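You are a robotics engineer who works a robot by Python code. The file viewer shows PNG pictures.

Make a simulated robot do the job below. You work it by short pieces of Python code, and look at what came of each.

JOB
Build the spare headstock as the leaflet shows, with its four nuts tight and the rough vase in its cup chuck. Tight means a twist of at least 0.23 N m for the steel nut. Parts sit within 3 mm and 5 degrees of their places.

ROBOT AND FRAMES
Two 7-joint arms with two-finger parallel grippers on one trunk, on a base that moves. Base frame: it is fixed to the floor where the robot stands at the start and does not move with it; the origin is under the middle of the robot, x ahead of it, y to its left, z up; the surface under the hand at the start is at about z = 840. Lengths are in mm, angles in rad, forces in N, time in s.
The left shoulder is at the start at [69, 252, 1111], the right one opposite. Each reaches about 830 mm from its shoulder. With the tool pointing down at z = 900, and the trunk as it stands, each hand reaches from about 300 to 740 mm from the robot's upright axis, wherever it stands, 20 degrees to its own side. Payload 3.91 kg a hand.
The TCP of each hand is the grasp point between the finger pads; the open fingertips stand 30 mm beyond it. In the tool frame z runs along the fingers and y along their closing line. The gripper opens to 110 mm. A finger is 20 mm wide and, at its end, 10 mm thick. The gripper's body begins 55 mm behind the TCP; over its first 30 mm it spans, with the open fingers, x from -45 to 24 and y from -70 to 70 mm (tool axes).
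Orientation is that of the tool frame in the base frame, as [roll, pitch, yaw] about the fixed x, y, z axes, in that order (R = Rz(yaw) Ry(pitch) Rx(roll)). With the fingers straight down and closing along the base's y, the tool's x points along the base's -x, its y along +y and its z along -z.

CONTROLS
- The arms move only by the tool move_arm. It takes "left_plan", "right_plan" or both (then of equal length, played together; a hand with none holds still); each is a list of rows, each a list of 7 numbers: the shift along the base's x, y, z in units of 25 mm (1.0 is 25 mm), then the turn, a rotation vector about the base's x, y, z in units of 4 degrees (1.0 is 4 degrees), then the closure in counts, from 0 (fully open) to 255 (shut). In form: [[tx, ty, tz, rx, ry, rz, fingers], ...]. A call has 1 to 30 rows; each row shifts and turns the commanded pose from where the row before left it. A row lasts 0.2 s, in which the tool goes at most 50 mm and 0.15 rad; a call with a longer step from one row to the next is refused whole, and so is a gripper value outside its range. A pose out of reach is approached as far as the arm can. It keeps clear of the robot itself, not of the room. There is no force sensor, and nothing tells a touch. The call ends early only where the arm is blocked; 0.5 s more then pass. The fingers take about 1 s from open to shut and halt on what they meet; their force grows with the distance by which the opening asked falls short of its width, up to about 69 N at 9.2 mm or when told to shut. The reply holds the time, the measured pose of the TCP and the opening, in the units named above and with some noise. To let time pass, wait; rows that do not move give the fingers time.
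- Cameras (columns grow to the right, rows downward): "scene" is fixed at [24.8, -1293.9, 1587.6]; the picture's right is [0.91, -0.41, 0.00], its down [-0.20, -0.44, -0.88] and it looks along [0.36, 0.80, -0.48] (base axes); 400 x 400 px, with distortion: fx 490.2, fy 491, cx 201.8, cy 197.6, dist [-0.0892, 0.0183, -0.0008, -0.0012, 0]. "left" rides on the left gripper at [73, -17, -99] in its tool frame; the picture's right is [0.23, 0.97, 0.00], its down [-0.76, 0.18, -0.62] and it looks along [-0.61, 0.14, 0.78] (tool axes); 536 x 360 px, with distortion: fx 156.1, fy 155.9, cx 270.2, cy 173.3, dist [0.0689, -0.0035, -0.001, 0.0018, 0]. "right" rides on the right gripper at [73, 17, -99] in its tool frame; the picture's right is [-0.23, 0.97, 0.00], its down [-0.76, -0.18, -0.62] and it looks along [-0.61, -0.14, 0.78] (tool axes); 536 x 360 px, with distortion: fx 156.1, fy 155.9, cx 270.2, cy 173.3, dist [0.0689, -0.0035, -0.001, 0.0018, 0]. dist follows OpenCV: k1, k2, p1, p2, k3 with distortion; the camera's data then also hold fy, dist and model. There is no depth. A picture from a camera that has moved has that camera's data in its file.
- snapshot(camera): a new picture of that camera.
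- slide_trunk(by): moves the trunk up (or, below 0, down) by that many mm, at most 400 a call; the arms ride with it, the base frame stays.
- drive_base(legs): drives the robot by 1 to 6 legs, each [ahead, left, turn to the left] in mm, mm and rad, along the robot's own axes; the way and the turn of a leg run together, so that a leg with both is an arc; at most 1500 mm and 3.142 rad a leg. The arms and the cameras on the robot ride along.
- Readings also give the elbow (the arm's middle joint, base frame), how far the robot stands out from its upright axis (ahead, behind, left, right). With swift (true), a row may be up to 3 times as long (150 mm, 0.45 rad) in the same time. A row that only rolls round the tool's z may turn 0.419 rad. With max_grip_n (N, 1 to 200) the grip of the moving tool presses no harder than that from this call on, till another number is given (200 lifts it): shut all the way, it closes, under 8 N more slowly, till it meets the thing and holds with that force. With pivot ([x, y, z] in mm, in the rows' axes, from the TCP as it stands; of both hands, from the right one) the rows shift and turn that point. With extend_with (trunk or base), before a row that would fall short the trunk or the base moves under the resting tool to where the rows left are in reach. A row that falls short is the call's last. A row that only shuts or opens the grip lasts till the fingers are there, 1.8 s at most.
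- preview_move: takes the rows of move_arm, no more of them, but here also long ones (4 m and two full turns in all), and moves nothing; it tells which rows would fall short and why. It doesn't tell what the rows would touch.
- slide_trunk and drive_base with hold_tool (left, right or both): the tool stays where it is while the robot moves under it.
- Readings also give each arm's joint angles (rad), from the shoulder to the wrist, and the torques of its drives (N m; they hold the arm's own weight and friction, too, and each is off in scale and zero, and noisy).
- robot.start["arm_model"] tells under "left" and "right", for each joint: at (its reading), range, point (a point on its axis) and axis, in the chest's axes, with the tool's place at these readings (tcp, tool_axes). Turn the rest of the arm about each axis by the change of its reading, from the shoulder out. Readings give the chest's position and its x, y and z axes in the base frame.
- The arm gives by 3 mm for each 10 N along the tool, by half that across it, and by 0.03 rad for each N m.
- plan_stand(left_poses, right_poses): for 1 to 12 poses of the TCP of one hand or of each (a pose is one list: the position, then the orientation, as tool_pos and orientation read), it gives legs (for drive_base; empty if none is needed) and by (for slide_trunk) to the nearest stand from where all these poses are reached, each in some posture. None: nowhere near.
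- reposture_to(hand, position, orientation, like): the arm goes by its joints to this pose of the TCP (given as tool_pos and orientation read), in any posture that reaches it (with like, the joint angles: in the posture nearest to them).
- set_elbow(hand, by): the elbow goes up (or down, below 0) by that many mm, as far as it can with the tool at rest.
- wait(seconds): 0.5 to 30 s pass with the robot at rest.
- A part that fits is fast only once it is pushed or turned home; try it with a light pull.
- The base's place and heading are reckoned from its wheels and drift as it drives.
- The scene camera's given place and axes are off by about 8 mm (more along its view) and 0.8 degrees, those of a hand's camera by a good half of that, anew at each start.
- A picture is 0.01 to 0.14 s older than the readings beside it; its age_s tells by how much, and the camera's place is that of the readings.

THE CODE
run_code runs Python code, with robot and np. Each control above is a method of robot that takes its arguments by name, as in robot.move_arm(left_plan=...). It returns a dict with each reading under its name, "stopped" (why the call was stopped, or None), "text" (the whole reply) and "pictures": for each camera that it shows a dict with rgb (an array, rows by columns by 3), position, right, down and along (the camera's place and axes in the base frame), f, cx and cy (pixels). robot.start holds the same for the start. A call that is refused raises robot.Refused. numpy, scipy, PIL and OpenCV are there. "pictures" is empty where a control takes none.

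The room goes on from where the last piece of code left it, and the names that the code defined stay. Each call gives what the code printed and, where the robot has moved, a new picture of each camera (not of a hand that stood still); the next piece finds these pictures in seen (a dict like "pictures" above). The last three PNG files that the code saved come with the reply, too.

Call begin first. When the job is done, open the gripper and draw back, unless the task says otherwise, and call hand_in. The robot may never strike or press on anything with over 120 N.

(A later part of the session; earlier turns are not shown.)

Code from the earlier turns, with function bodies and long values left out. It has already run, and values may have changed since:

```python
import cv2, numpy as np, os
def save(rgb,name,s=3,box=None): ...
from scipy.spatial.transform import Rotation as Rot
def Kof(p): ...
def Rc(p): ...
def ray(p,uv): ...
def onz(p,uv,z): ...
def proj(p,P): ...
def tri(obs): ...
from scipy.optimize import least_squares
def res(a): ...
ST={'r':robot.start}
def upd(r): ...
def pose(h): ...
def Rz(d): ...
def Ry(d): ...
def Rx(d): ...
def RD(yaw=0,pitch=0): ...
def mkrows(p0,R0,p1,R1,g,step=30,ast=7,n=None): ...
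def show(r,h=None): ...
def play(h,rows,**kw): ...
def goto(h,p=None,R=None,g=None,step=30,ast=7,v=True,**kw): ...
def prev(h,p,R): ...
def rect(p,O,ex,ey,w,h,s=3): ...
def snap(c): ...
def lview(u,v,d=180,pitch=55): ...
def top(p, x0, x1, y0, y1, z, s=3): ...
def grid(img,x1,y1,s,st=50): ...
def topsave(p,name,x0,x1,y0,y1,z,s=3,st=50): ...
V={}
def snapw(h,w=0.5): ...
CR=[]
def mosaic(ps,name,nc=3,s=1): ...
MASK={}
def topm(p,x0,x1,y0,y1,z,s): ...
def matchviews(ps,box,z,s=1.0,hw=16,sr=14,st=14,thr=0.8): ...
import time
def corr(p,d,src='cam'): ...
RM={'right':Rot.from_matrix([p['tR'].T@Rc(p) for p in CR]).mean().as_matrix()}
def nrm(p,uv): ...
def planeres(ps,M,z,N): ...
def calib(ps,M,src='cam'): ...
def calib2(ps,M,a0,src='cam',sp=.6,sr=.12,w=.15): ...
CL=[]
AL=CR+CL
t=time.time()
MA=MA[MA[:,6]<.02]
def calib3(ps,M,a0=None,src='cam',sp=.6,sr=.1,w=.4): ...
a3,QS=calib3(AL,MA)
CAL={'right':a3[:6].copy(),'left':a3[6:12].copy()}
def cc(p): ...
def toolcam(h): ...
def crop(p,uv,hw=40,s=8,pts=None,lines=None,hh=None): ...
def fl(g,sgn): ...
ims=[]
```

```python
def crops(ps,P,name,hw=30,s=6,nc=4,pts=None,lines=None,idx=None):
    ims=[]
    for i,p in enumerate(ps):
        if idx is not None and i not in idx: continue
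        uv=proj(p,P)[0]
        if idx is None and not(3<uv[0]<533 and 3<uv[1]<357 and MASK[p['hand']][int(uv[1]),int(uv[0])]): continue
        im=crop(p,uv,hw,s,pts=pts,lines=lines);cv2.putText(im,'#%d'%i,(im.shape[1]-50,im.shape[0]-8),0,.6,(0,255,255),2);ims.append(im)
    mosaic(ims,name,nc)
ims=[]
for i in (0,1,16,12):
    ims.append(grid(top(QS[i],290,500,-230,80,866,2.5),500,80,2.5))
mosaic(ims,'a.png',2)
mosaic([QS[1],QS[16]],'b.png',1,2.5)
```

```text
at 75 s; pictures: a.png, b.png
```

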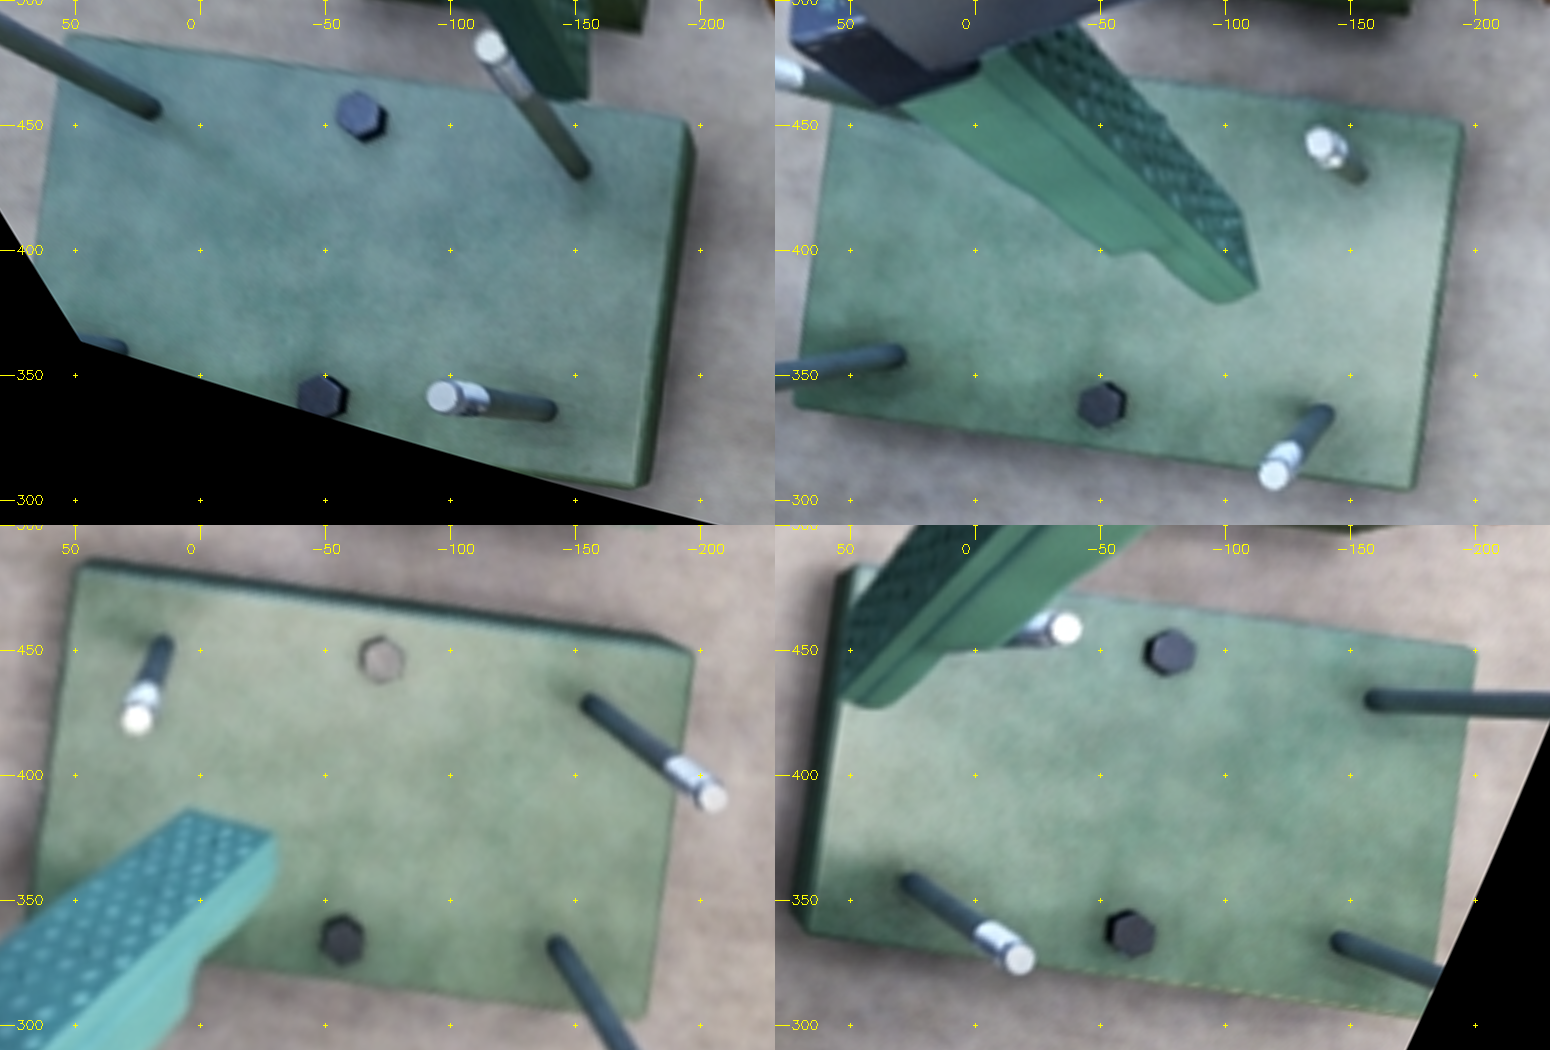

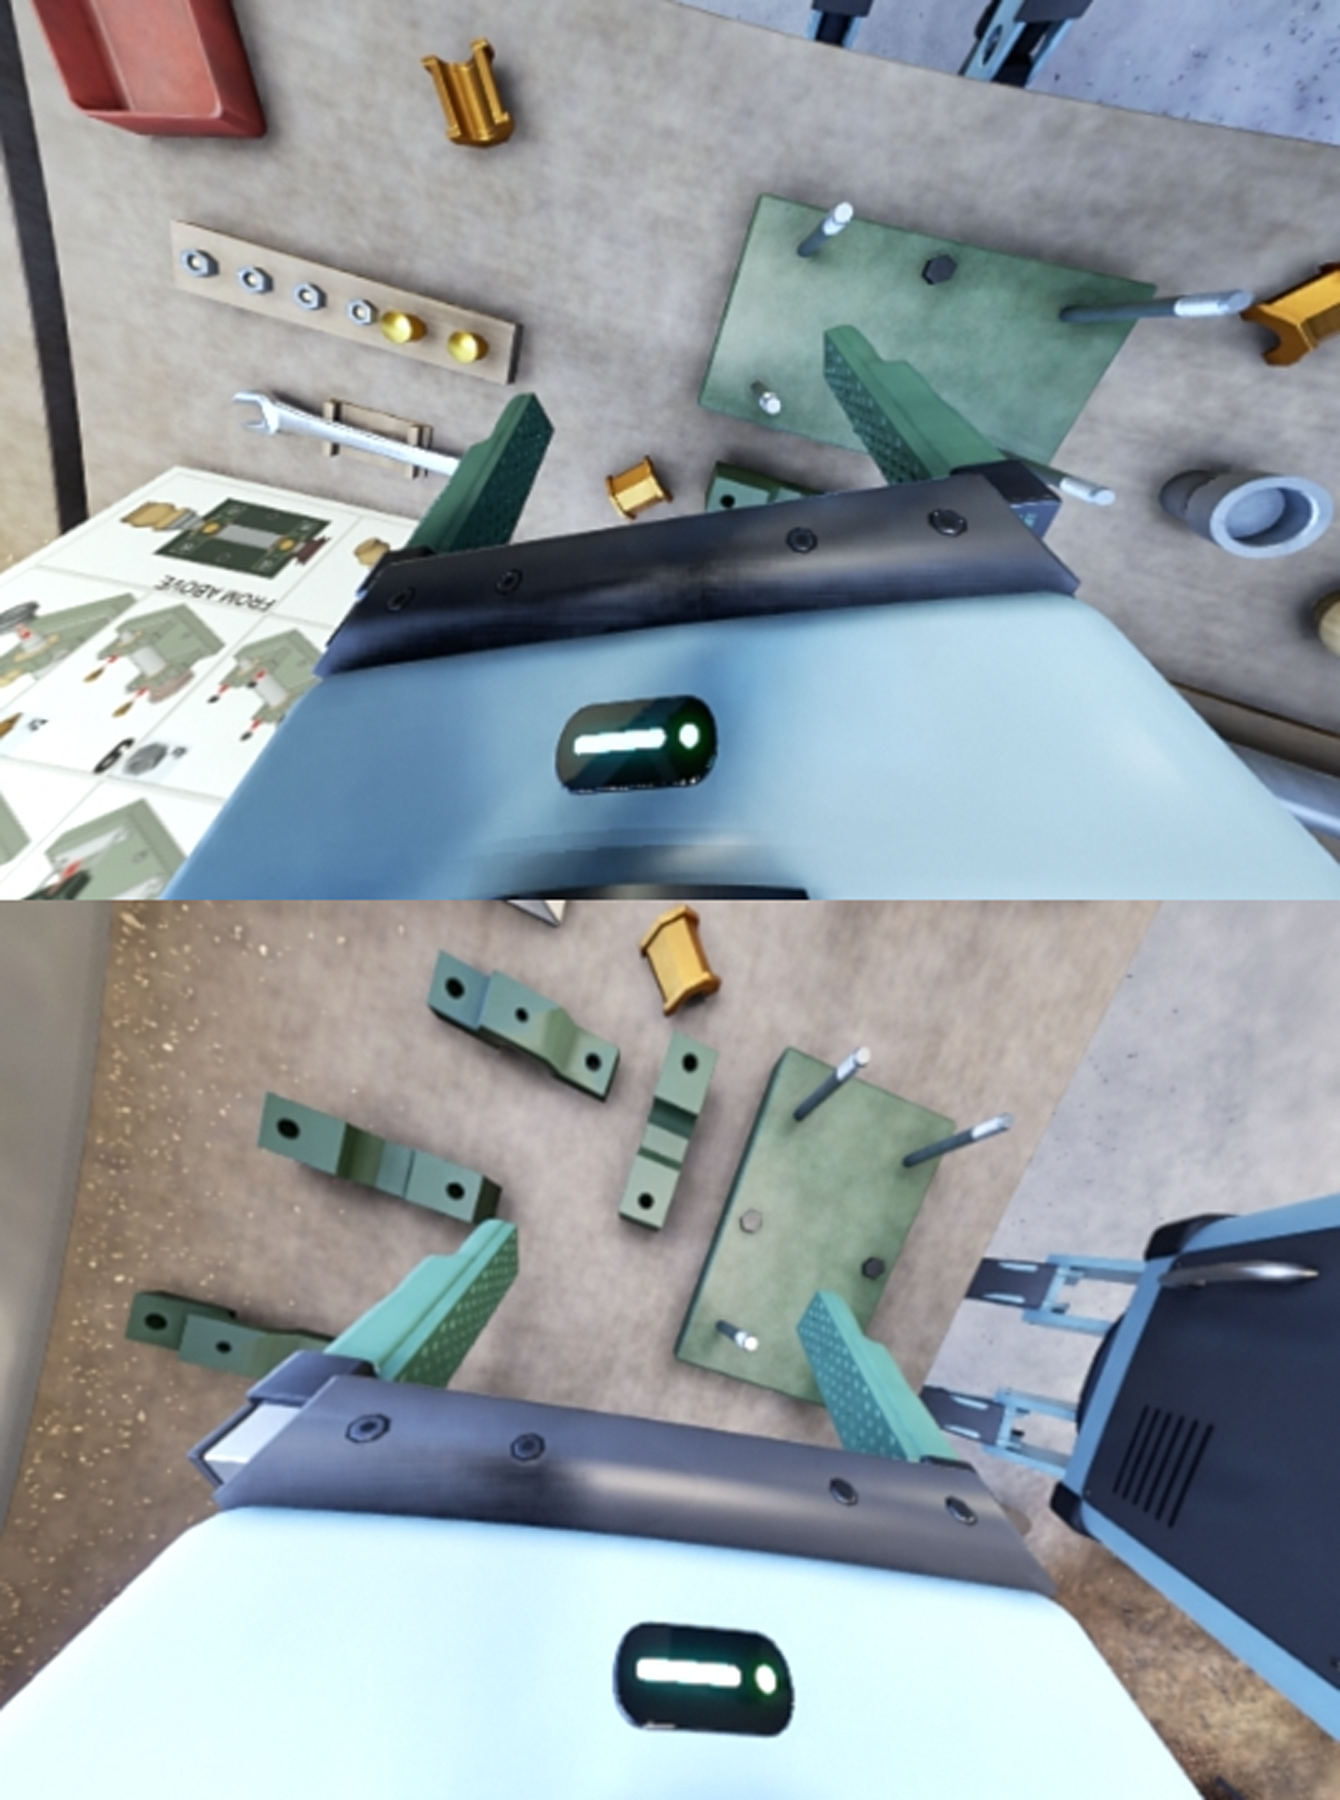

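```python
def tt(obs,x1,y1,z,s,ps=None):
    ps=ps or QS
    return tri([(ps[i],proj(ps[i],[x1-v/s,y1-u/s,z])[0]) for i,u,v in obs])
for n,o in dict(FR=[(0,490,48),(1,544,143),(16,712,272)],NR=[(0,442,397),(1,499,474)],FL=[(16,137,194),(12,291,103)],cFR=[(0,686,122),(1,688,124),(16,694,126),(12,702,123)],boltF=[(0,358,116),(16,382,135),(12,395,128)]).items():
    print(n,*tt(o,500,80,866,2.5))
```

```text
FR [ 429.93 -153.18  953.06] [array([-0. ,  0.2]), array([-0.1, -0.1]), array([0. , 0.2])]
NR [ 335.43 -139.97  952.46] [array([-0.1,  0. ]), array([ 0., -0.])]
FL [453.15  14.23 953.08] [array([-0.3,  0.1]), array([-0.3, -0.3])]
cFR [ 450.09 -195.29  870.06] [array([-0.2,  0.5]), array([-0.1,  0.2]), array([0.3, 0.1]), array([ 0.6, -0.4])]
boltF [448.59 -70.38 876.78] [array([-0.4,  0.2]), array([0.1, 0.3]), array([-0.1,  0.1])]
at 75 s; pictures: none, as the robot has not moved
```

```python
YW=-7.92;C0=np.array([394.3,-62.87,0]);RW=Rz(YW);EA,EB,EZ=RW.T
def W(a,b,z): return C0+a*EA+b*EB+z*EZ
def iW(P): return (np.array(P)-C0)@RW
def wtop(p,a,b,z,ha,hb,s,st=10,lines=None):
    im=rect(p,W(a+ha,b+hb,z),-EB,-EA,2*hb,2*ha,s)
    im=grid(im,a+ha,b+hb,s,st)
    return im
def vis(p,P,mg=4):
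    uv=proj(p,P)[0]
    return mg<uv[0]<536-mg and mg<uv[1]<360-mg and MASK[p['hand']][int(uv[1]),int(uv[0])]>0
def resn(p,P):
    u=proj(p,[P,P+[1,0,0],P+[0,1,0]]);return np.linalg.svd(u[1:]-u[0])[1].min()
def wtops(ps,a,b,z,ha,hb,s,name,n=4,nc=2,st=10,idx=None):
    P=W(a,b,z)
    if idx is None: idx=sorted([i for i,p in enumerate(ps) if vis(p,P,12)],key=lambda i:-resn(ps[i],P))[:n]
    ims=[]
    for i in idx:
        im=wtop(ps[i],a,b,z,ha,hb,s,st);cv2.putText(im,'#%d'%i,(im.shape[1]-50,im.shape[0]-8),0,.6,(0,255,255),2);ims.append(im)
    print(name,idx,[iW(ps[i]['position']).round() for i in idx]);mosaic(ims,name,nc)
def wt(obs,z,ps=None):
    ps=ps or QS
    X,e=tri([(ps[i],proj(ps[i],W(a,b,z))[0]) for i,a,b in obs]);return iW(X),np.abs(e).max()
wtops(QS,270,20,880,180,150,2.4,'a.png',idx=[16,19,8,21],st=20)
wtops(QS,0,0,953,70,110,3.5,'b.png',idx=[0,1,2,3,5,12,14,16],st=20)
```

```text
a.png [16, 19, 8, 21] [array([ 132.,   66., 1186.]), array([ 191.,  306., 1204.]), array([ 150., -176., 1166.]), array([ 125.,  299., 1251.])]
b.png [0, 1, 2, 3, 5, 12, 14, 16] [array([ -47., -176., 1134.]), array([  22., -126., 1169.]), array([ -37.,  -74., 1112.]), array([  38., -104., 1151.]), array([  66.,  -82., 1167.]), array([  17.,  211., 1174.]), array([  91.,   91., 1148.]), array([ 132.,   66., 1186.])]
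at 75 s; pictures: a.png, b.png
```

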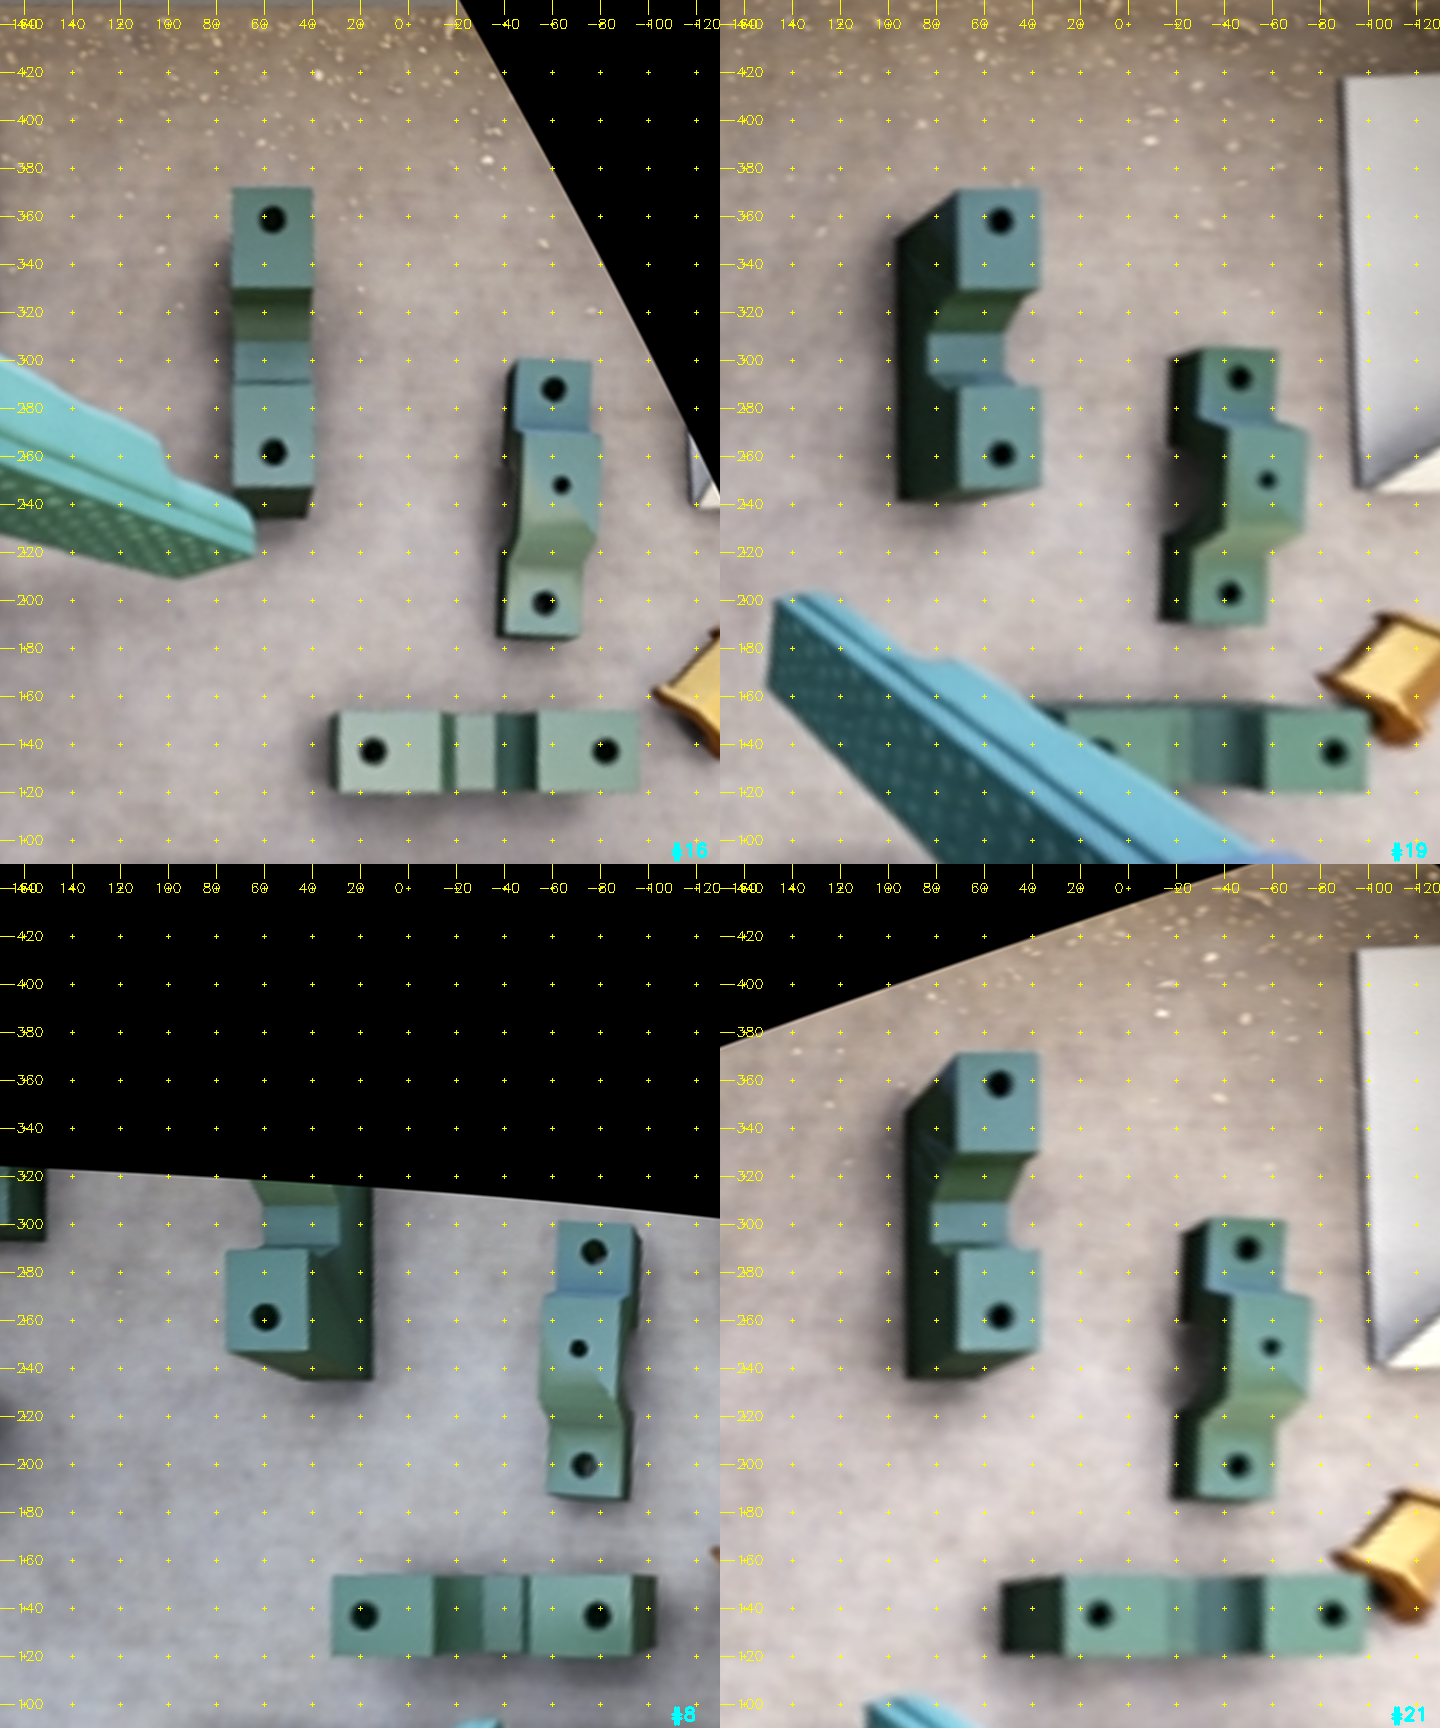

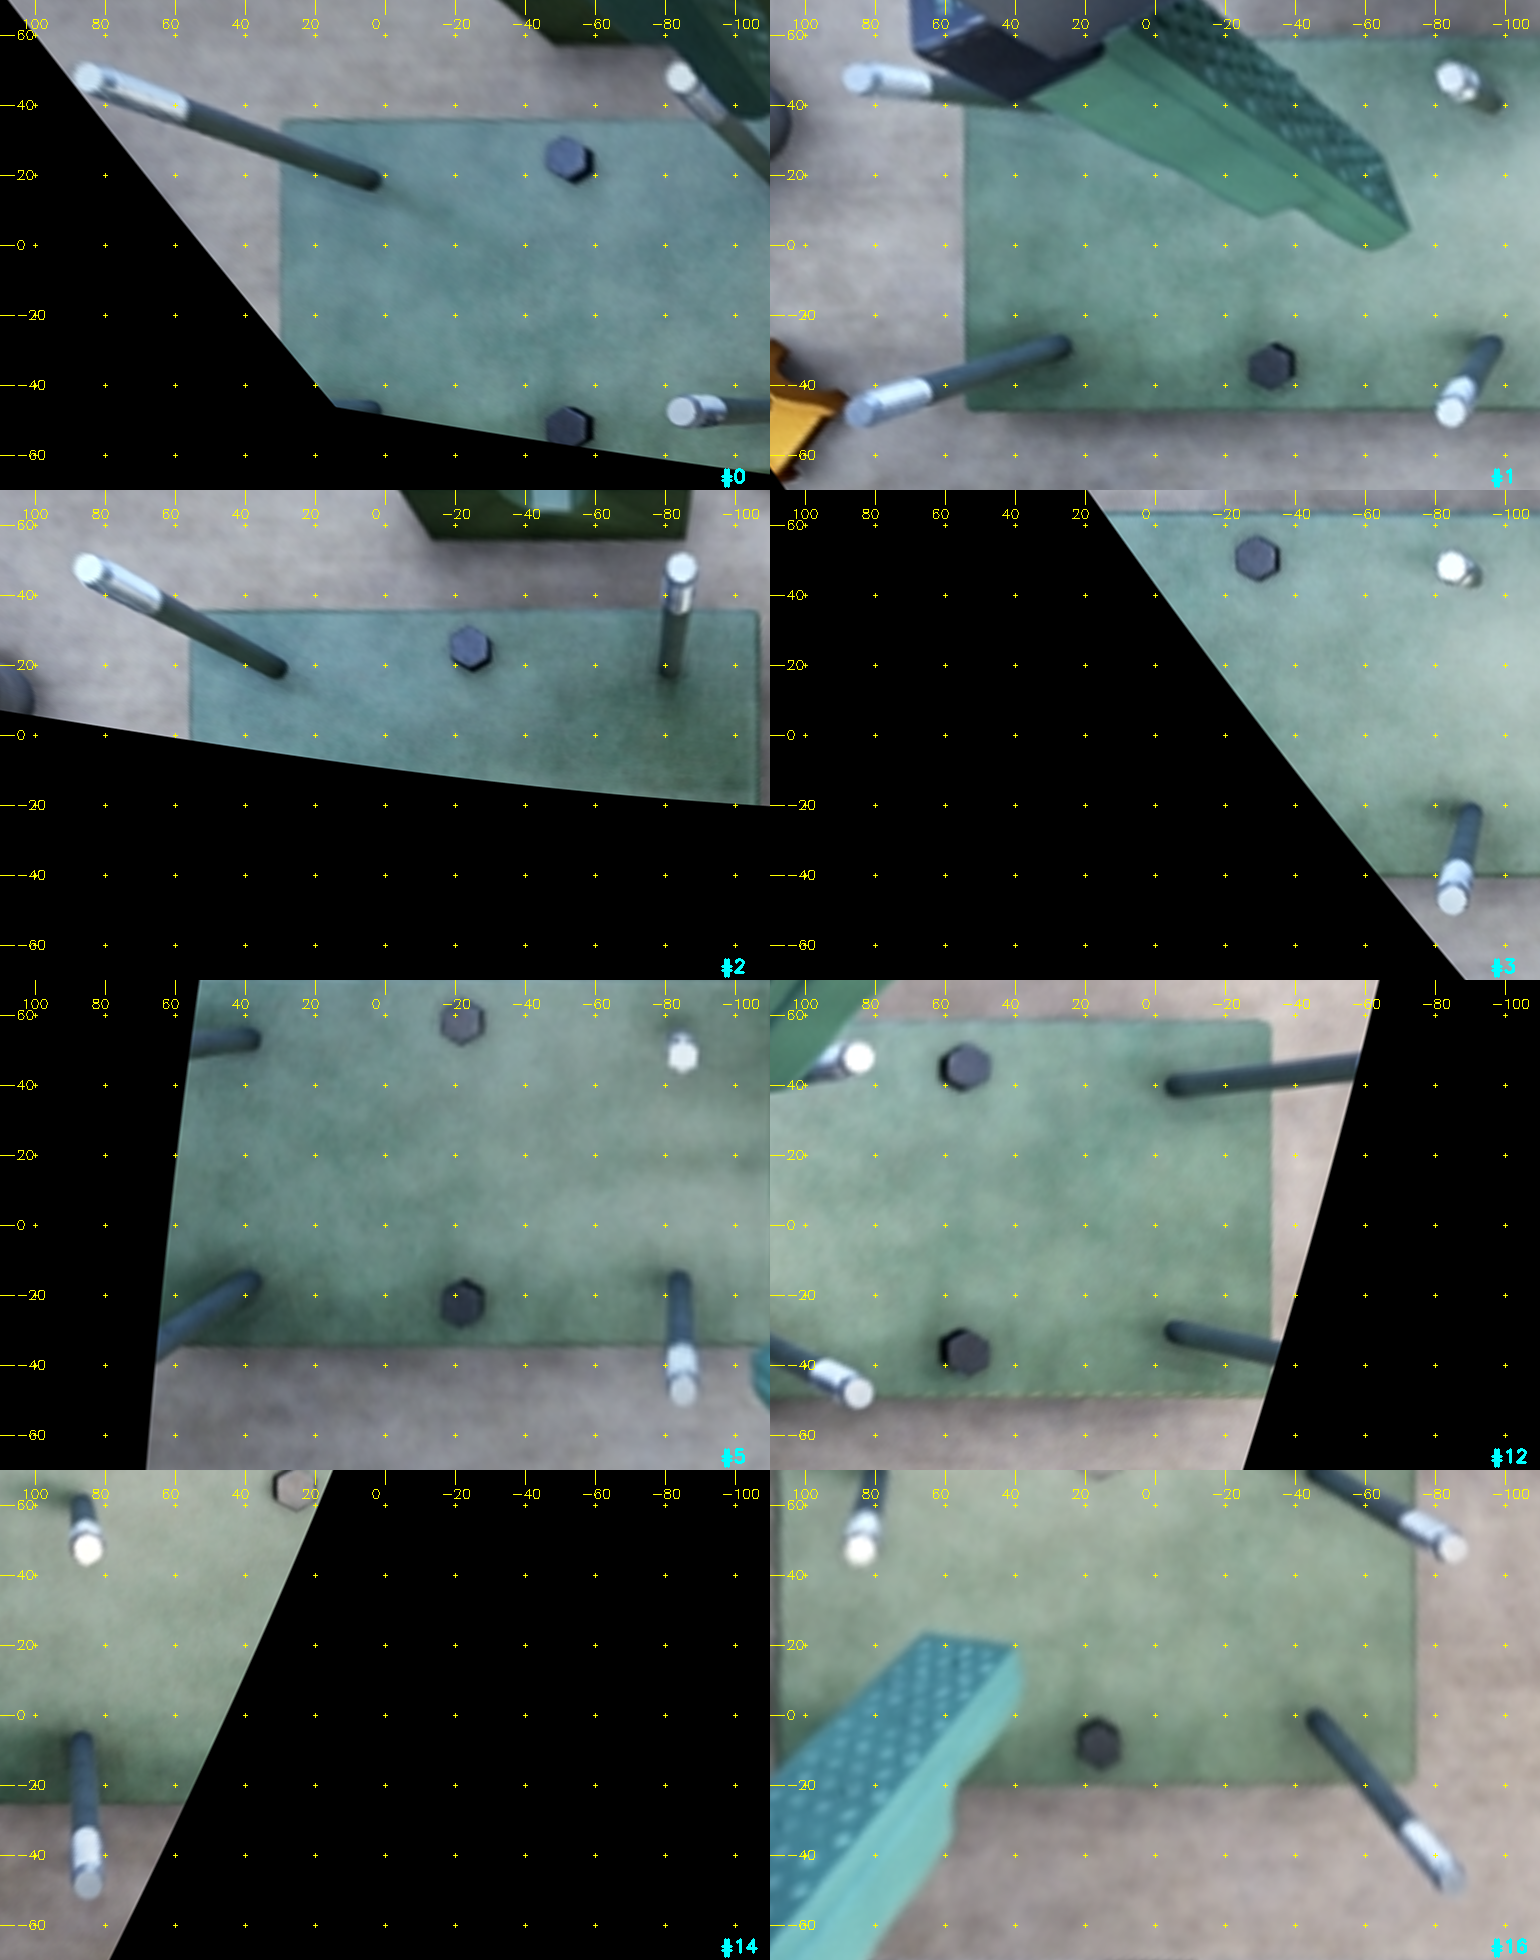

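```python
def blob(p,P,rad,n=EZ,dark=True,s=4,srch=3):
    ex=np.cross(n,[.3,.9,.1]);ex/=np.linalg.norm(ex);ey=np.cross(n,ex);h=rad+srch+4
    im=cv2.cvtColor(rect(p,P-h*ex-h*ey,ex,ey,2*h,2*h,s),cv2.COLOR_RGB2GRAY).astype(np.float32)
    k=int((rad+2.5)*s);yy,xx=np.mgrid[-k:k+1,-k:k+1];rr=np.hypot(xx,yy)/s
    T=np.clip((rr-rad)/1.5+.5,0,1).astype(np.float32)
    if not dark:T=1-T
    c=cv2.matchTemplate(im,T,cv2.TM_CCOEFF_NORMED,mask=(rr<=rad+2.5).astype(np.float32));c[~np.isfinite(c)]=0
    _,mx,_,(u,v)=cv2.minMaxLoc(c)
    if 0<u<c.shape[1]-1 and 0<v<c.shape[0]-1:
        u,v=u+.5*(c[v,u-1]-c[v,u+1])/(c[v,u-1]-2*mx+c[v,u+1]-1e-9),v+.5*(c[v-1,u]-c[v+1,u])/(c[v-1,u]-2*mx+c[v+1,u]-1e-9)
    else: mx=0
    return P+((u+k)/s-h)*ex+((v+k)/s-h)*ey,mx
def hole(ps,P,rad=5.5,dark=True,thr=.85,srch=6,mr=.4):
    P=np.array(P,float)
    for it in range(3):
        obs=[]
        for p in ps:
            if vis(p,P,6) and resn(p,P)>mr:
                Q,mx=blob(p,P,rad,dark=dark,srch=srch if it==0 else 2)
                if mx>thr: obs.append((p,proj(p,Q)[0]))
        if len(obs)<2: print('few',len(obs));return P
        P,e=tri(obs)
    print('hole',iW(P),len(obs),'maxres',np.abs(e).max());return P
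HB1=[hole(QS,W(137,15,884)),hole(QS,W(137,-81,884))]
HB2=[hole(QS,W(260,56,884)),hole(QS,W(356,56,884))]
HC1=[hole(QS,W(202,-64,860)),hole(QS,W(297,-68,860)),hole(QS,W(250,-66,878),3.5)]
wtops(QS,200,300,870,260,200,1.7,'a.png',idx=[19,21,12,20],st=20)
```

```text
hole [137.13  15.53 884.15] 11 maxres 0.3
hole [137.07 -80.16 884.3 ] 7 maxres 0.4
hole [259.95  56.15 884.16] 8 maxres 0.5
hole [355.7   56.69 884.18] 6 maxres 0.4
hole [203.58 -65.38 858.36] 6 maxres 0.1
hole [299.18 -69.67 858.17] 6 maxres 0.3
hole [251.45 -67.6  871.12] 6 maxres 0.2
a.png [19, 21, 12, 20] [array([ 191.,  306., 1204.]), array([ 125.,  299., 1251.]), array([  17.,  211., 1174.]), array([  87.,  333., 1173.])]
at 75 s; pictures: a.png
```

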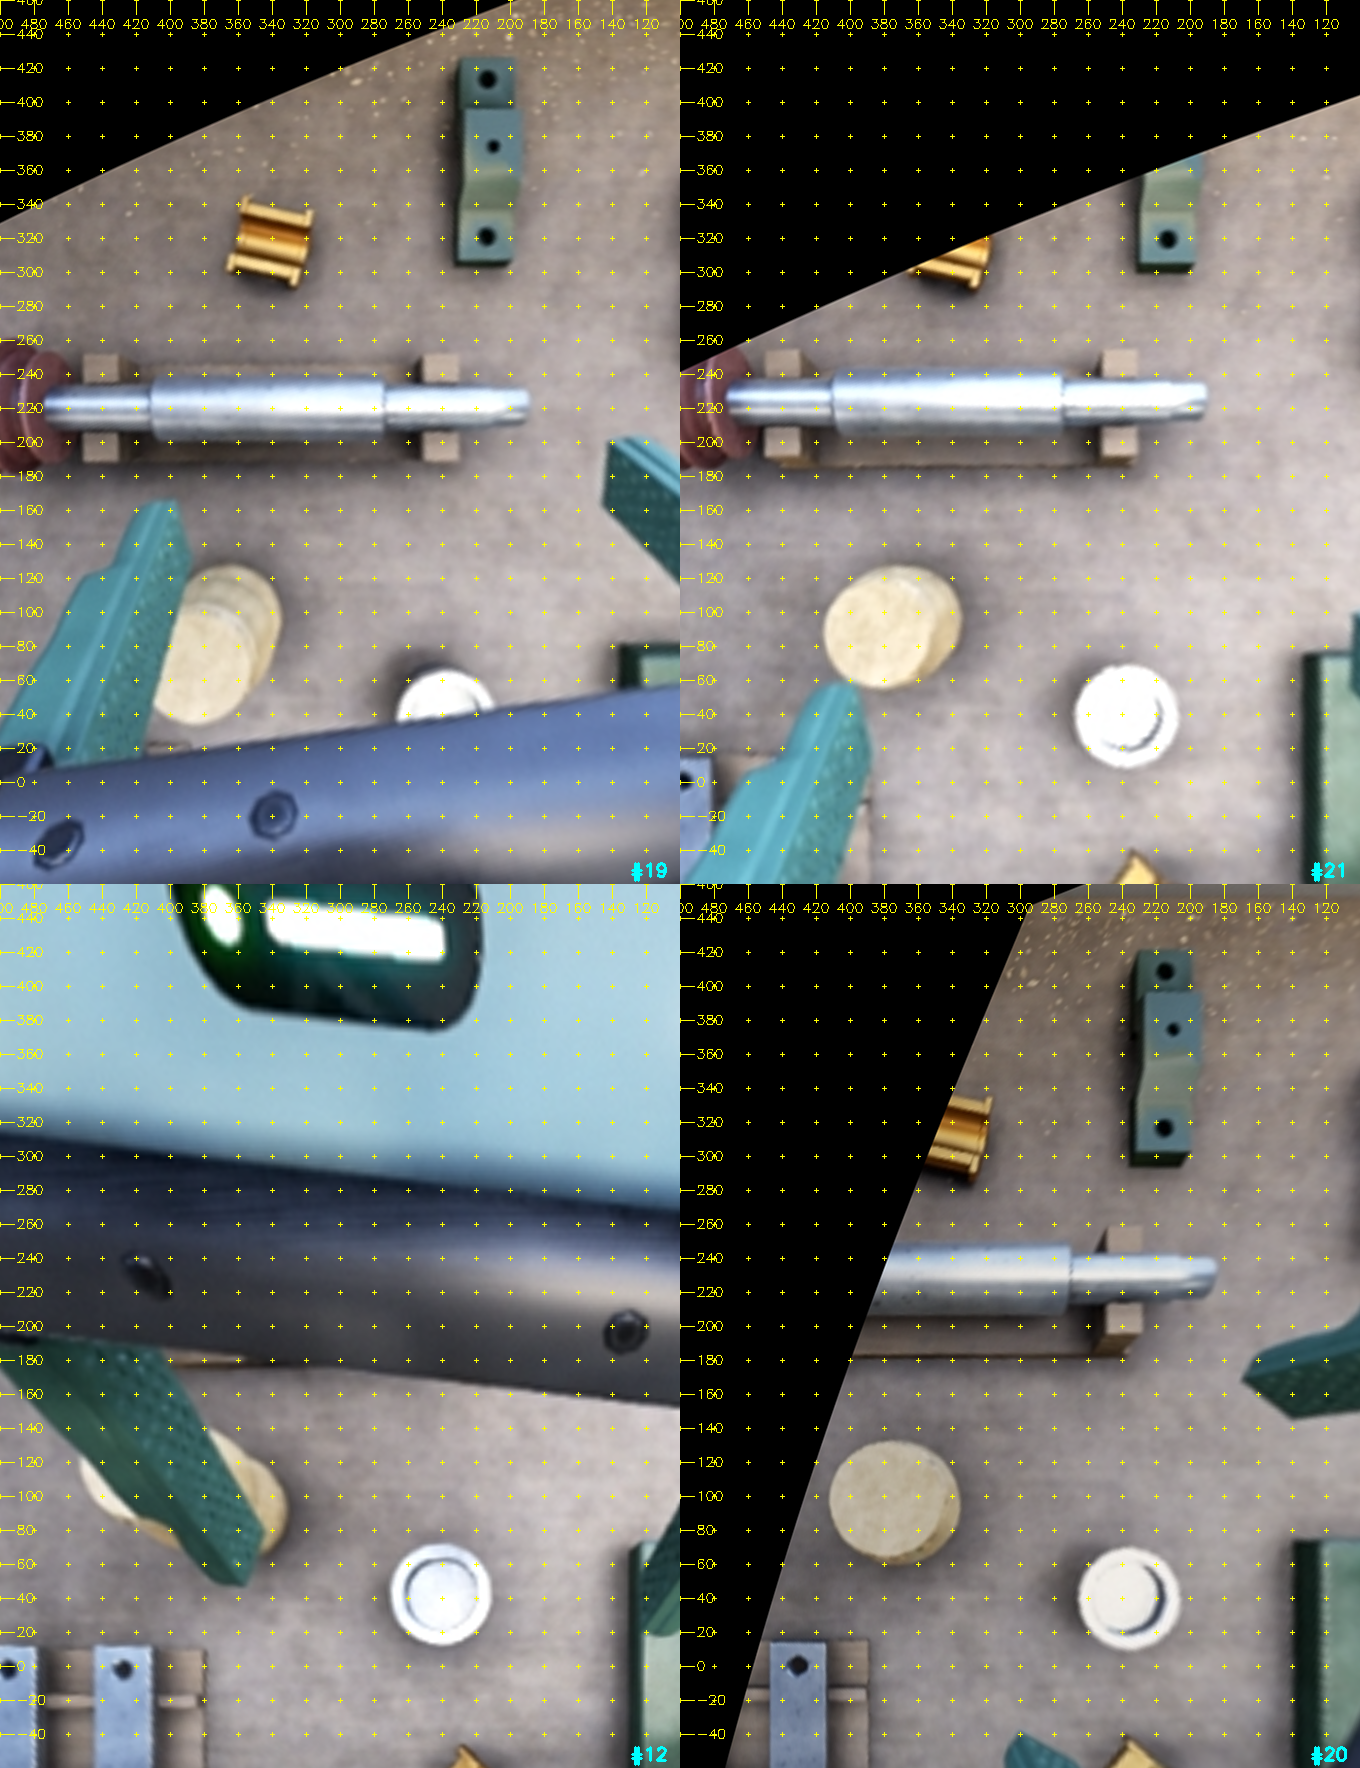

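```python
HC2=[hole(QS,W(325,211,858)),hole(QS,W(420,210,858)),hole(QS,W(372,210,871),3.5)]
wtops(QS,-48,465,860,80,90,4,'a.png',idx=[11,12,18,20],st=10)
for n,h,P,R in [('shim','left',W(-48,500,880),RD(YW)),('cap2','left',W(372,210,875),RD(YW)),('blk2','left',W(308,56,880),RD(YW)),('blk2','right',W(308,56,880),RD(YW)),('sh4','left',W(315,340,875),RD(YW+90)),('plateR','left',W(0,-85,900),RD(YW)),('plateR','right',W(0,-85,900),RD(YW)),('plateL','right',W(0,85,900),RD(YW))]:
    print(n,h,P);prev(h,P,R)
```

```text
hole [325.49 210.67 858.09] 5 maxres 0.3
hole [421.28 210.21 858.35] 3 maxres 0.3
hole [373.39 210.49 871.29] 4 maxres 0.4
a.png [11, 12, 18, 20] [array([-101.,  368., 1163.]), array([  17.,  211., 1174.]), array([ 216.,  210., 1142.]), array([  87.,  333., 1173.])]
shim left [415.65 438.97 880.  ]
left hand would fall short: row 8, 9, 10 (row 8: joint 1, 3, 7 at its end (1 is at the shoulder); short by 23.0 mm and 0.209 rad; another posture of the arm reaches the last pose; with extend_with the robot looks for a place from which the rows are in reach)
cap2 left [791.69  93.87 875.  ]
left hand would fall short: row 7, 8, 9, 10 (row 7: the arm is stretched; short by 3.0 mm and 0.017 rad; no clear posture reaches the last pose from here; it does with the base 200.0 mm ahead and 0.0 to the left; with extend_with the robot looks for a place from which the rows are in reach)
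blk2 left [707.08 -49.84 880.  ]
left hand would fall short: row 8, 9, 10 (row 8: the arm is stretched; short by 16.0 mm and 0.122 rad; no clear posture reaches the last pose from here; it does with the base 71.0 mm ahead and -71.0 to the left and the trunk moved by -150.0; with extend_with the robot looks for a place from which the rows are in reach)
blk2 right [707.08 -49.84 880.  ]
right hand would fall short: row 6, 7, 8, 9, 10 (row 6: joint 2 at its end (1 is at the shoulder); short by 26.0 mm and 0.0 rad; no clear posture reaches the last pose from here; it does with the base 100.0 mm ahead and 0.0 to the left; it does with the tool turned by [0.314, -0.419, 0.0] rad about the base axes; with extend_with the robot looks for a place from which the rows are in reach)
sh4 left [753.14 230.48 875.  ]
left hand would fall short: row 9, 10 (row 9: the arm is stretched; short by 14.0 mm and 0.07 rad; no clear posture reaches the last pose from here; it does with the base 100.0 mm ahead and 0.0 to the left; it does with the tool turned by [-0.07, -0.524, 0.0] rad about the base axes; with extend_with the robot looks for a place from which the rows are in reach)
plateR left [ 382.59 -147.06  900.  ]
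left hand would fall short: row 6, 7, 8, 9, 10 (row 6: the arm would meet the robot's body; short by 17.0 mm and 0.122 rad; another posture of the arm reaches the last pose; with extend_with the robot looks for a place from which the rows are in reach)
plateR right [ 382.59 -147.06  900.  ]
every row is in reach
plateL right [406.01  21.32 900.  ]
right hand would fall short: row 7, 8, 9, 10 (row 7: joint 2 at its end (1 is at the shoulder); short by 20.0 mm and 0.0 rad; another posture of the arm reaches the last pose; with extend_with the robot looks for a place from which the rows are in reach)
at 75 s; pictures: scene, a.png
```

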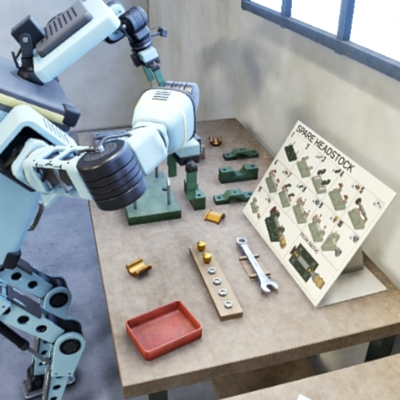

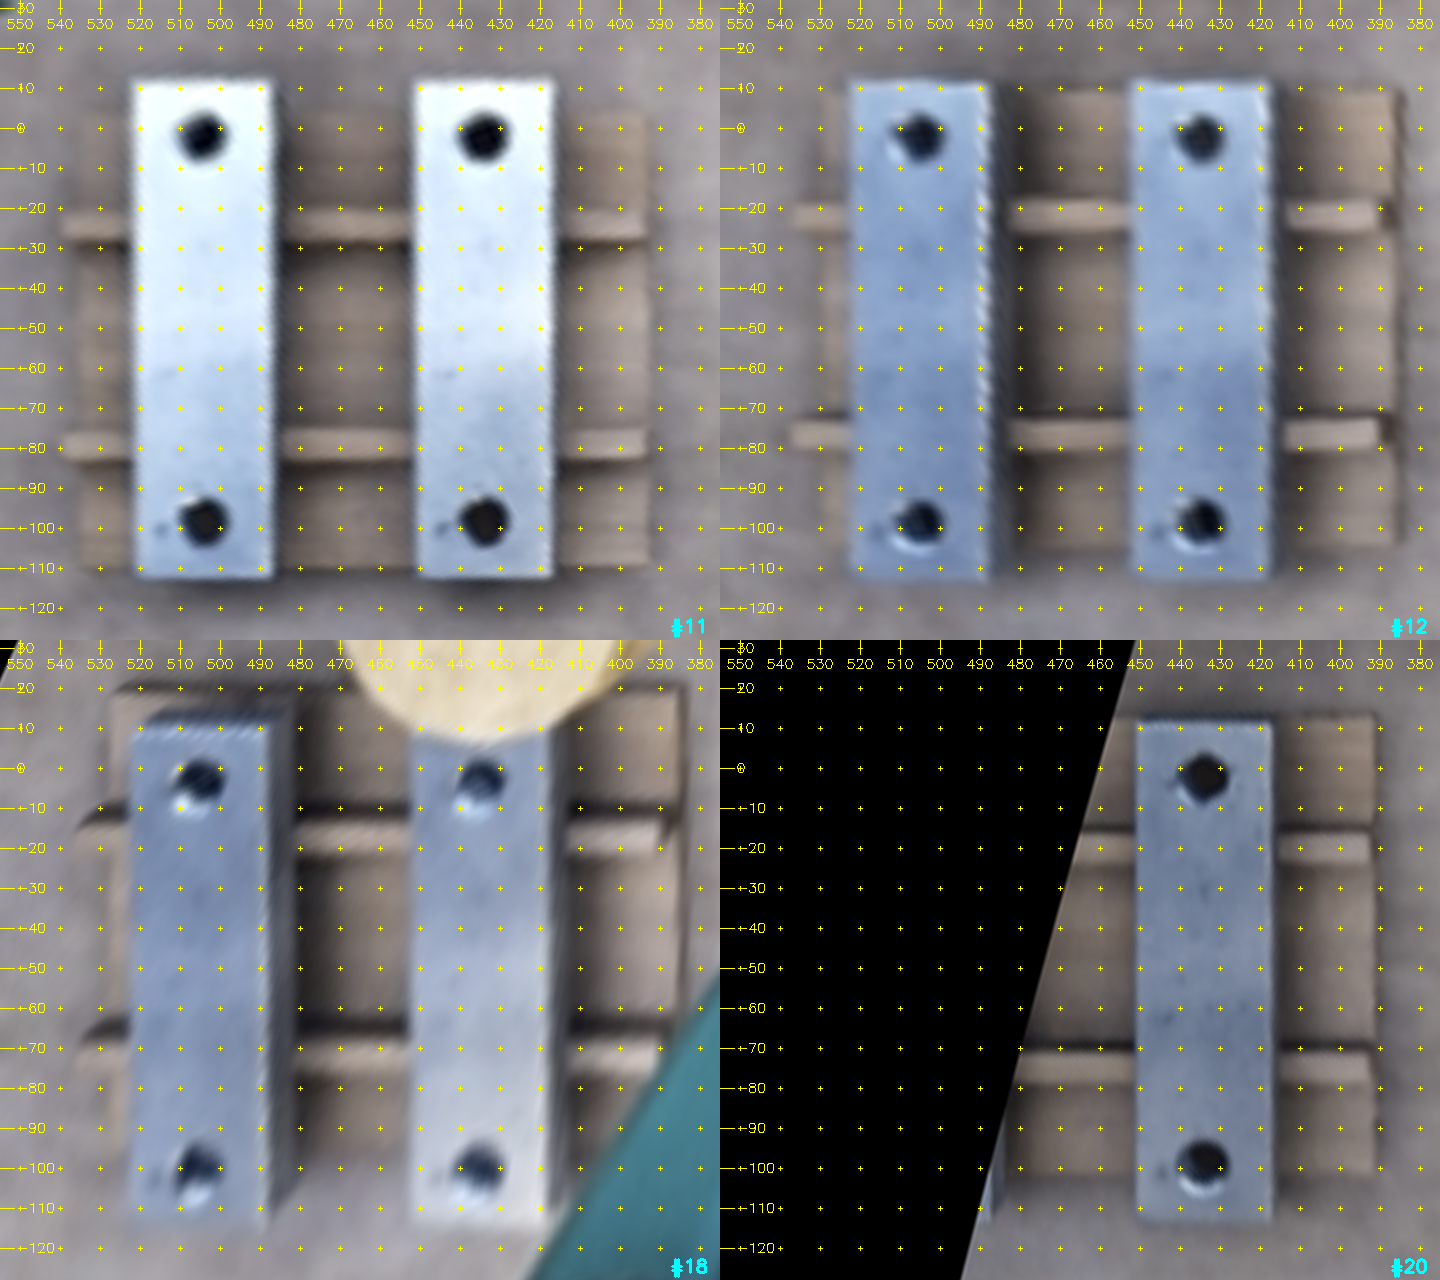

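```python
AM=robot.start['arm_model']
def fk(h,q,chest=None,full=False):
    m=AM[h];R=np.eye(3);t=np.zeros(3);pts=[];axs=[]
    for i in range(7):
        ax=np.array(m['axis'][i]);ax=ax/np.linalg.norm(ax);pt=np.array(m['point'][i])
        pts.append(R@pt+t);axs.append(R@ax)
        Ri=Rot.from_rotvec(ax*(q[i]-m['at'][i])).as_matrix()
        t=t+R@(pt-Ri@pt);R=R@Ri
    cp,cR=chest or (np.array(ST['r']['chest position']),np.array(ST['r']['chest axes']).T)
    P=cp+cR@(R@np.array(m['tcp'])+t);RR=cR@R@np.array(m['tool_axes']).T
    if full: return P,RR,cp+np.array(pts)@cR.T,np.array(axs)@cR.T
    return P,RR
for h in('left','right'):
    P,R,pts,_=fk(h,ST['r'][h+'_joint angles'],full=True);print(P,pose(h)[0],np.degrees(Rot.from_matrix(R@pose(h)[1].T).as_rotvec()));print(pts)
def P6(P,R): return [float(x) for x in np.r_[P,Rot.from_matrix(R).as_euler('xyz')]]
for n,L in dict(cap2=[P6(W(372,210,875),RD(YW)),P6(W(372,210,990),RD(YW))],blk2=[P6(W(308,56,880),RD(YW)),P6(W(308,56,990),RD(YW))],all=[P6(W(372,210,875),RD(YW)),P6(W(308,56,880),RD(YW)),P6(W(0,85,900),RD(YW)),P6(W(0,85,1000),RD(YW))]).items():
    r=robot.plan_stand(left_poses=L);print(n,r['text'])
print(ST['r']['text'])
```

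```text
[ 520.56  200.35 1130.  ] [ 520.8  199.4 1129.1] [-0.01 -0.    0.03]
[[  69.19  181.7  1109.6 ]
 [  69.19  251.7  1109.6 ]
 [ 130.78  319.34 1149.6 ]
 [ 293.44  455.49 1250.47]
 [ 361.13  383.41 1278.43]
 [ 456.79  200.22 1309.  ]
 [ 475.3   200.26 1257.19]]
[ 399.22 -330.19 1048.43] [ 400.2 -328.7 1048.9] [0.05 0.12 0.05]
[[  69.19 -182.3  1109.6 ]
 [  69.19 -252.3  1109.6 ]
 [  96.33 -345.11 1134.48]
 [ 186.8  -551.68 1200.22]
 [ 269.12 -493.4  1219.62]
 [ 398.78 -330.66 1238.44]
 [ 398.95 -330.52 1183.42]]
cap2 legs: [[150.0, -75.0, 0.0], [0.0, 0.0, -0.262]]
by: 0.0
blk2 legs: [[150.0, 0.0, 0.0], [0.0, 0.0, -0.262]]
by: 0.0
all legs: [[225.0, 150.0, 0.0], [0.0, 0.0, -0.524]]
by: 100.0
time: 74.9
left_tool_pos: [520.8, 199.4, 1129.1]
left_orientation: [3.141, -0.342, 0.002]
left_finger_gap: 109.8
left_joint angles: [2.653, 0.745, -1.702, 1.827, -1.398, 1.555, 1.072]
left_joint torques: [16.45, -2.41, 7.49, -3.02, -0.25, -0.11, 0.17]
left_elbow: [292.3, 457.3, 1249.7]
right_tool_pos: [400.2, -328.7, 1048.9]
right_orientation: [3.14, 0.004, 3.135]
right_finger_gap: 110.1
right_joint angles: [-0.323, 1.948, 1.141, 2.133, -1.211, 1.658, -2.238]
right_joint torques: [11.13, 6.73, 6.45, -2.12, -0.05, -0.08, 0.11]
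right_elbow: [186.0, -553.0, 1199.8]
trunk travel left (down, up): [-375.0, 139.0]
robot x, y, heading: [-1.3, 2.9, 0.005]
stands out: [577.0, 300.0, 525.0, 625.0]
chest position: [51.7, -0.3, 1119.3]
chest axes: [[0.8744, 0.0, -0.4852], [0.0, 1.0, 0.0], [0.4852, 0.0, 0.8744]]
at 75 s; pictures: scene
```

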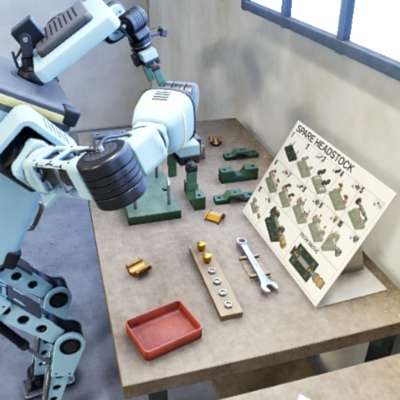

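```python
def ik(h,P,R,q0,chest=None,it=60):
    rg=np.array(AM[h]['range']);q=np.array(q0,float);mid=rg.mean(1);hw=(rg[:,1]-rg[:,0])/2
    for i in range(it):
        p,r,pts,ax=fk(h,q,chest,True)
        e=np.r_[(P-p)/200,Rot.from_matrix(R@r.T).as_rotvec()]
        J=np.vstack([np.cross(ax,p-pts).T/200,ax.T]);Jp=J.T@np.linalg.inv(J@J.T+1e-3*np.eye(6))
        x=(q-mid)/hw;g=-x**7*.5
        dq=Jp@e+((np.eye(7)-np.linalg.pinv(J)@J)@g if i<it-10 else 0)
        q=np.clip(q+dq*min(1,.4/(np.abs(dq).max()+1e-9)),rg[:,0],rg[:,1])
    p,r,pts,ax=fk(h,q,chest,True)
    return q,np.linalg.norm(P-p)+200*Rot.from_matrix(R@r.T).magnitude(),np.min(np.minimum(q-rg[:,0],rg[:,1]-q)),pts[3]
SEED={'left':[[2.5,.5,-1.7,1.7,-1.1,1.5,-1.7],[-.2,2.2,-.8,2,1.1,1.4,2.2],[-.2,2.2,-.8,2,1.1,1.4,-1],[2.5,.5,-1.7,1.7,-1.1,1.5,1],[.3,1,0,1.7,1.2,1.5,0]],'right':[[-.2,2.2,.8,2,-1.1,1.4,-2.2],[-.2,2.2,.8,2,-1.1,1.4,1],[2.5,.5,1.7,1.7,1.1,1.5,1.7],[2.5,.5,1.7,1.7,1.1,1.5,-1],[.3,1,0,1.7,-1.2,1.5,0]]}
def iks(h,P,R,n='',chest=None):
    for s in SEED[h]:
        q,e,m,el=ik(h,P,R,s,chest)
        if e<3: print(n,h,q,'marg %.2f'%m,'elbow',el.round())
for n,h,P,R in [('shim','left',W(-50,504,880),RD(YW)),('plateR','left',W(0,-85,900),RD(YW)),('plateL','left',W(0,85,900),RD(YW)),('plateR','right',W(0,-85,900),RD(YW)),('plateL','right',W(0,85,900),RD(YW)),('blk2','left',W(308,56,880),RD(YW,30)),('cap2','left',W(373,210,880),RD(YW,35))]:
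    iks(h,P,R,n)
```

```text
shim left [ 1.88  1.45 -1.48  2.   -1.64  1.48 -2.73] marg 0.28 elbow [ 138.  578. 1099.]
shim left [-0.06  1.92  0.24  2.    1.71 -1.13  0.4 ] marg 0.51 elbow [ 159.  562. 1197.]
shim left [ 1.88  1.45 -1.48  2.   -1.64  1.48 -2.73] marg 0.28 elbow [ 138.  578. 1099.]
shim left [-0.32  1.77  0.61  2.    1.6  -1.31  0.42] marg 0.51 elbow [ 146.  575. 1147.]
plateR left [ 2.14 -0.19 -1.69  1.51 -1.5   1.45 -1.59] marg 0.21 elbow [ 390.  159. 1126.]
plateR left [ 2.14 -0.19 -1.69  1.51 -1.5   1.45 -1.59] marg 0.21 elbow [ 390.  159. 1126.]
plateL left [ 2.17  0.31 -1.73  1.95 -1.54  1.42 -1.65] marg 0.56 elbow [ 394.  326. 1135.]
plateL left [ 2.17  0.31 -1.73  1.95 -1.54  1.42 -1.65] marg 0.56 elbow [ 394.  326. 1135.]
plateR right [-0.73  2.48  1.14  2.25 -1.5   1.24 -1.49] marg 0.09 elbow [ 337. -436. 1189.]
plateR right [ 2.15  0.72 -1.71  2.25 -1.59  1.46 -1.48] marg 0.26 elbow [ 338. -451. 1124.]
plateL right [ 2.17  0.18 -1.72  1.85 -1.52  1.41 -1.35] marg 0.58 elbow [ 401. -284. 1136.]
blk2 left [ 2.02 -0.14 -1.72  0.73 -1.9   1.06 -2.28] marg 0.26 elbow [ 394.  177. 1085.]
blk2 left [ 2.02 -0.14 -1.72  0.73 -1.9   1.06 -2.28] marg 0.26 elbow [ 394.  177. 1085.]
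cap2 left [ 1.99 -0.   -1.69  0.47 -1.76  0.87 -2.7 ] marg 0.31 elbow [ 400.  222. 1076.]
at 75 s; pictures: none, as the robot has not moved
```

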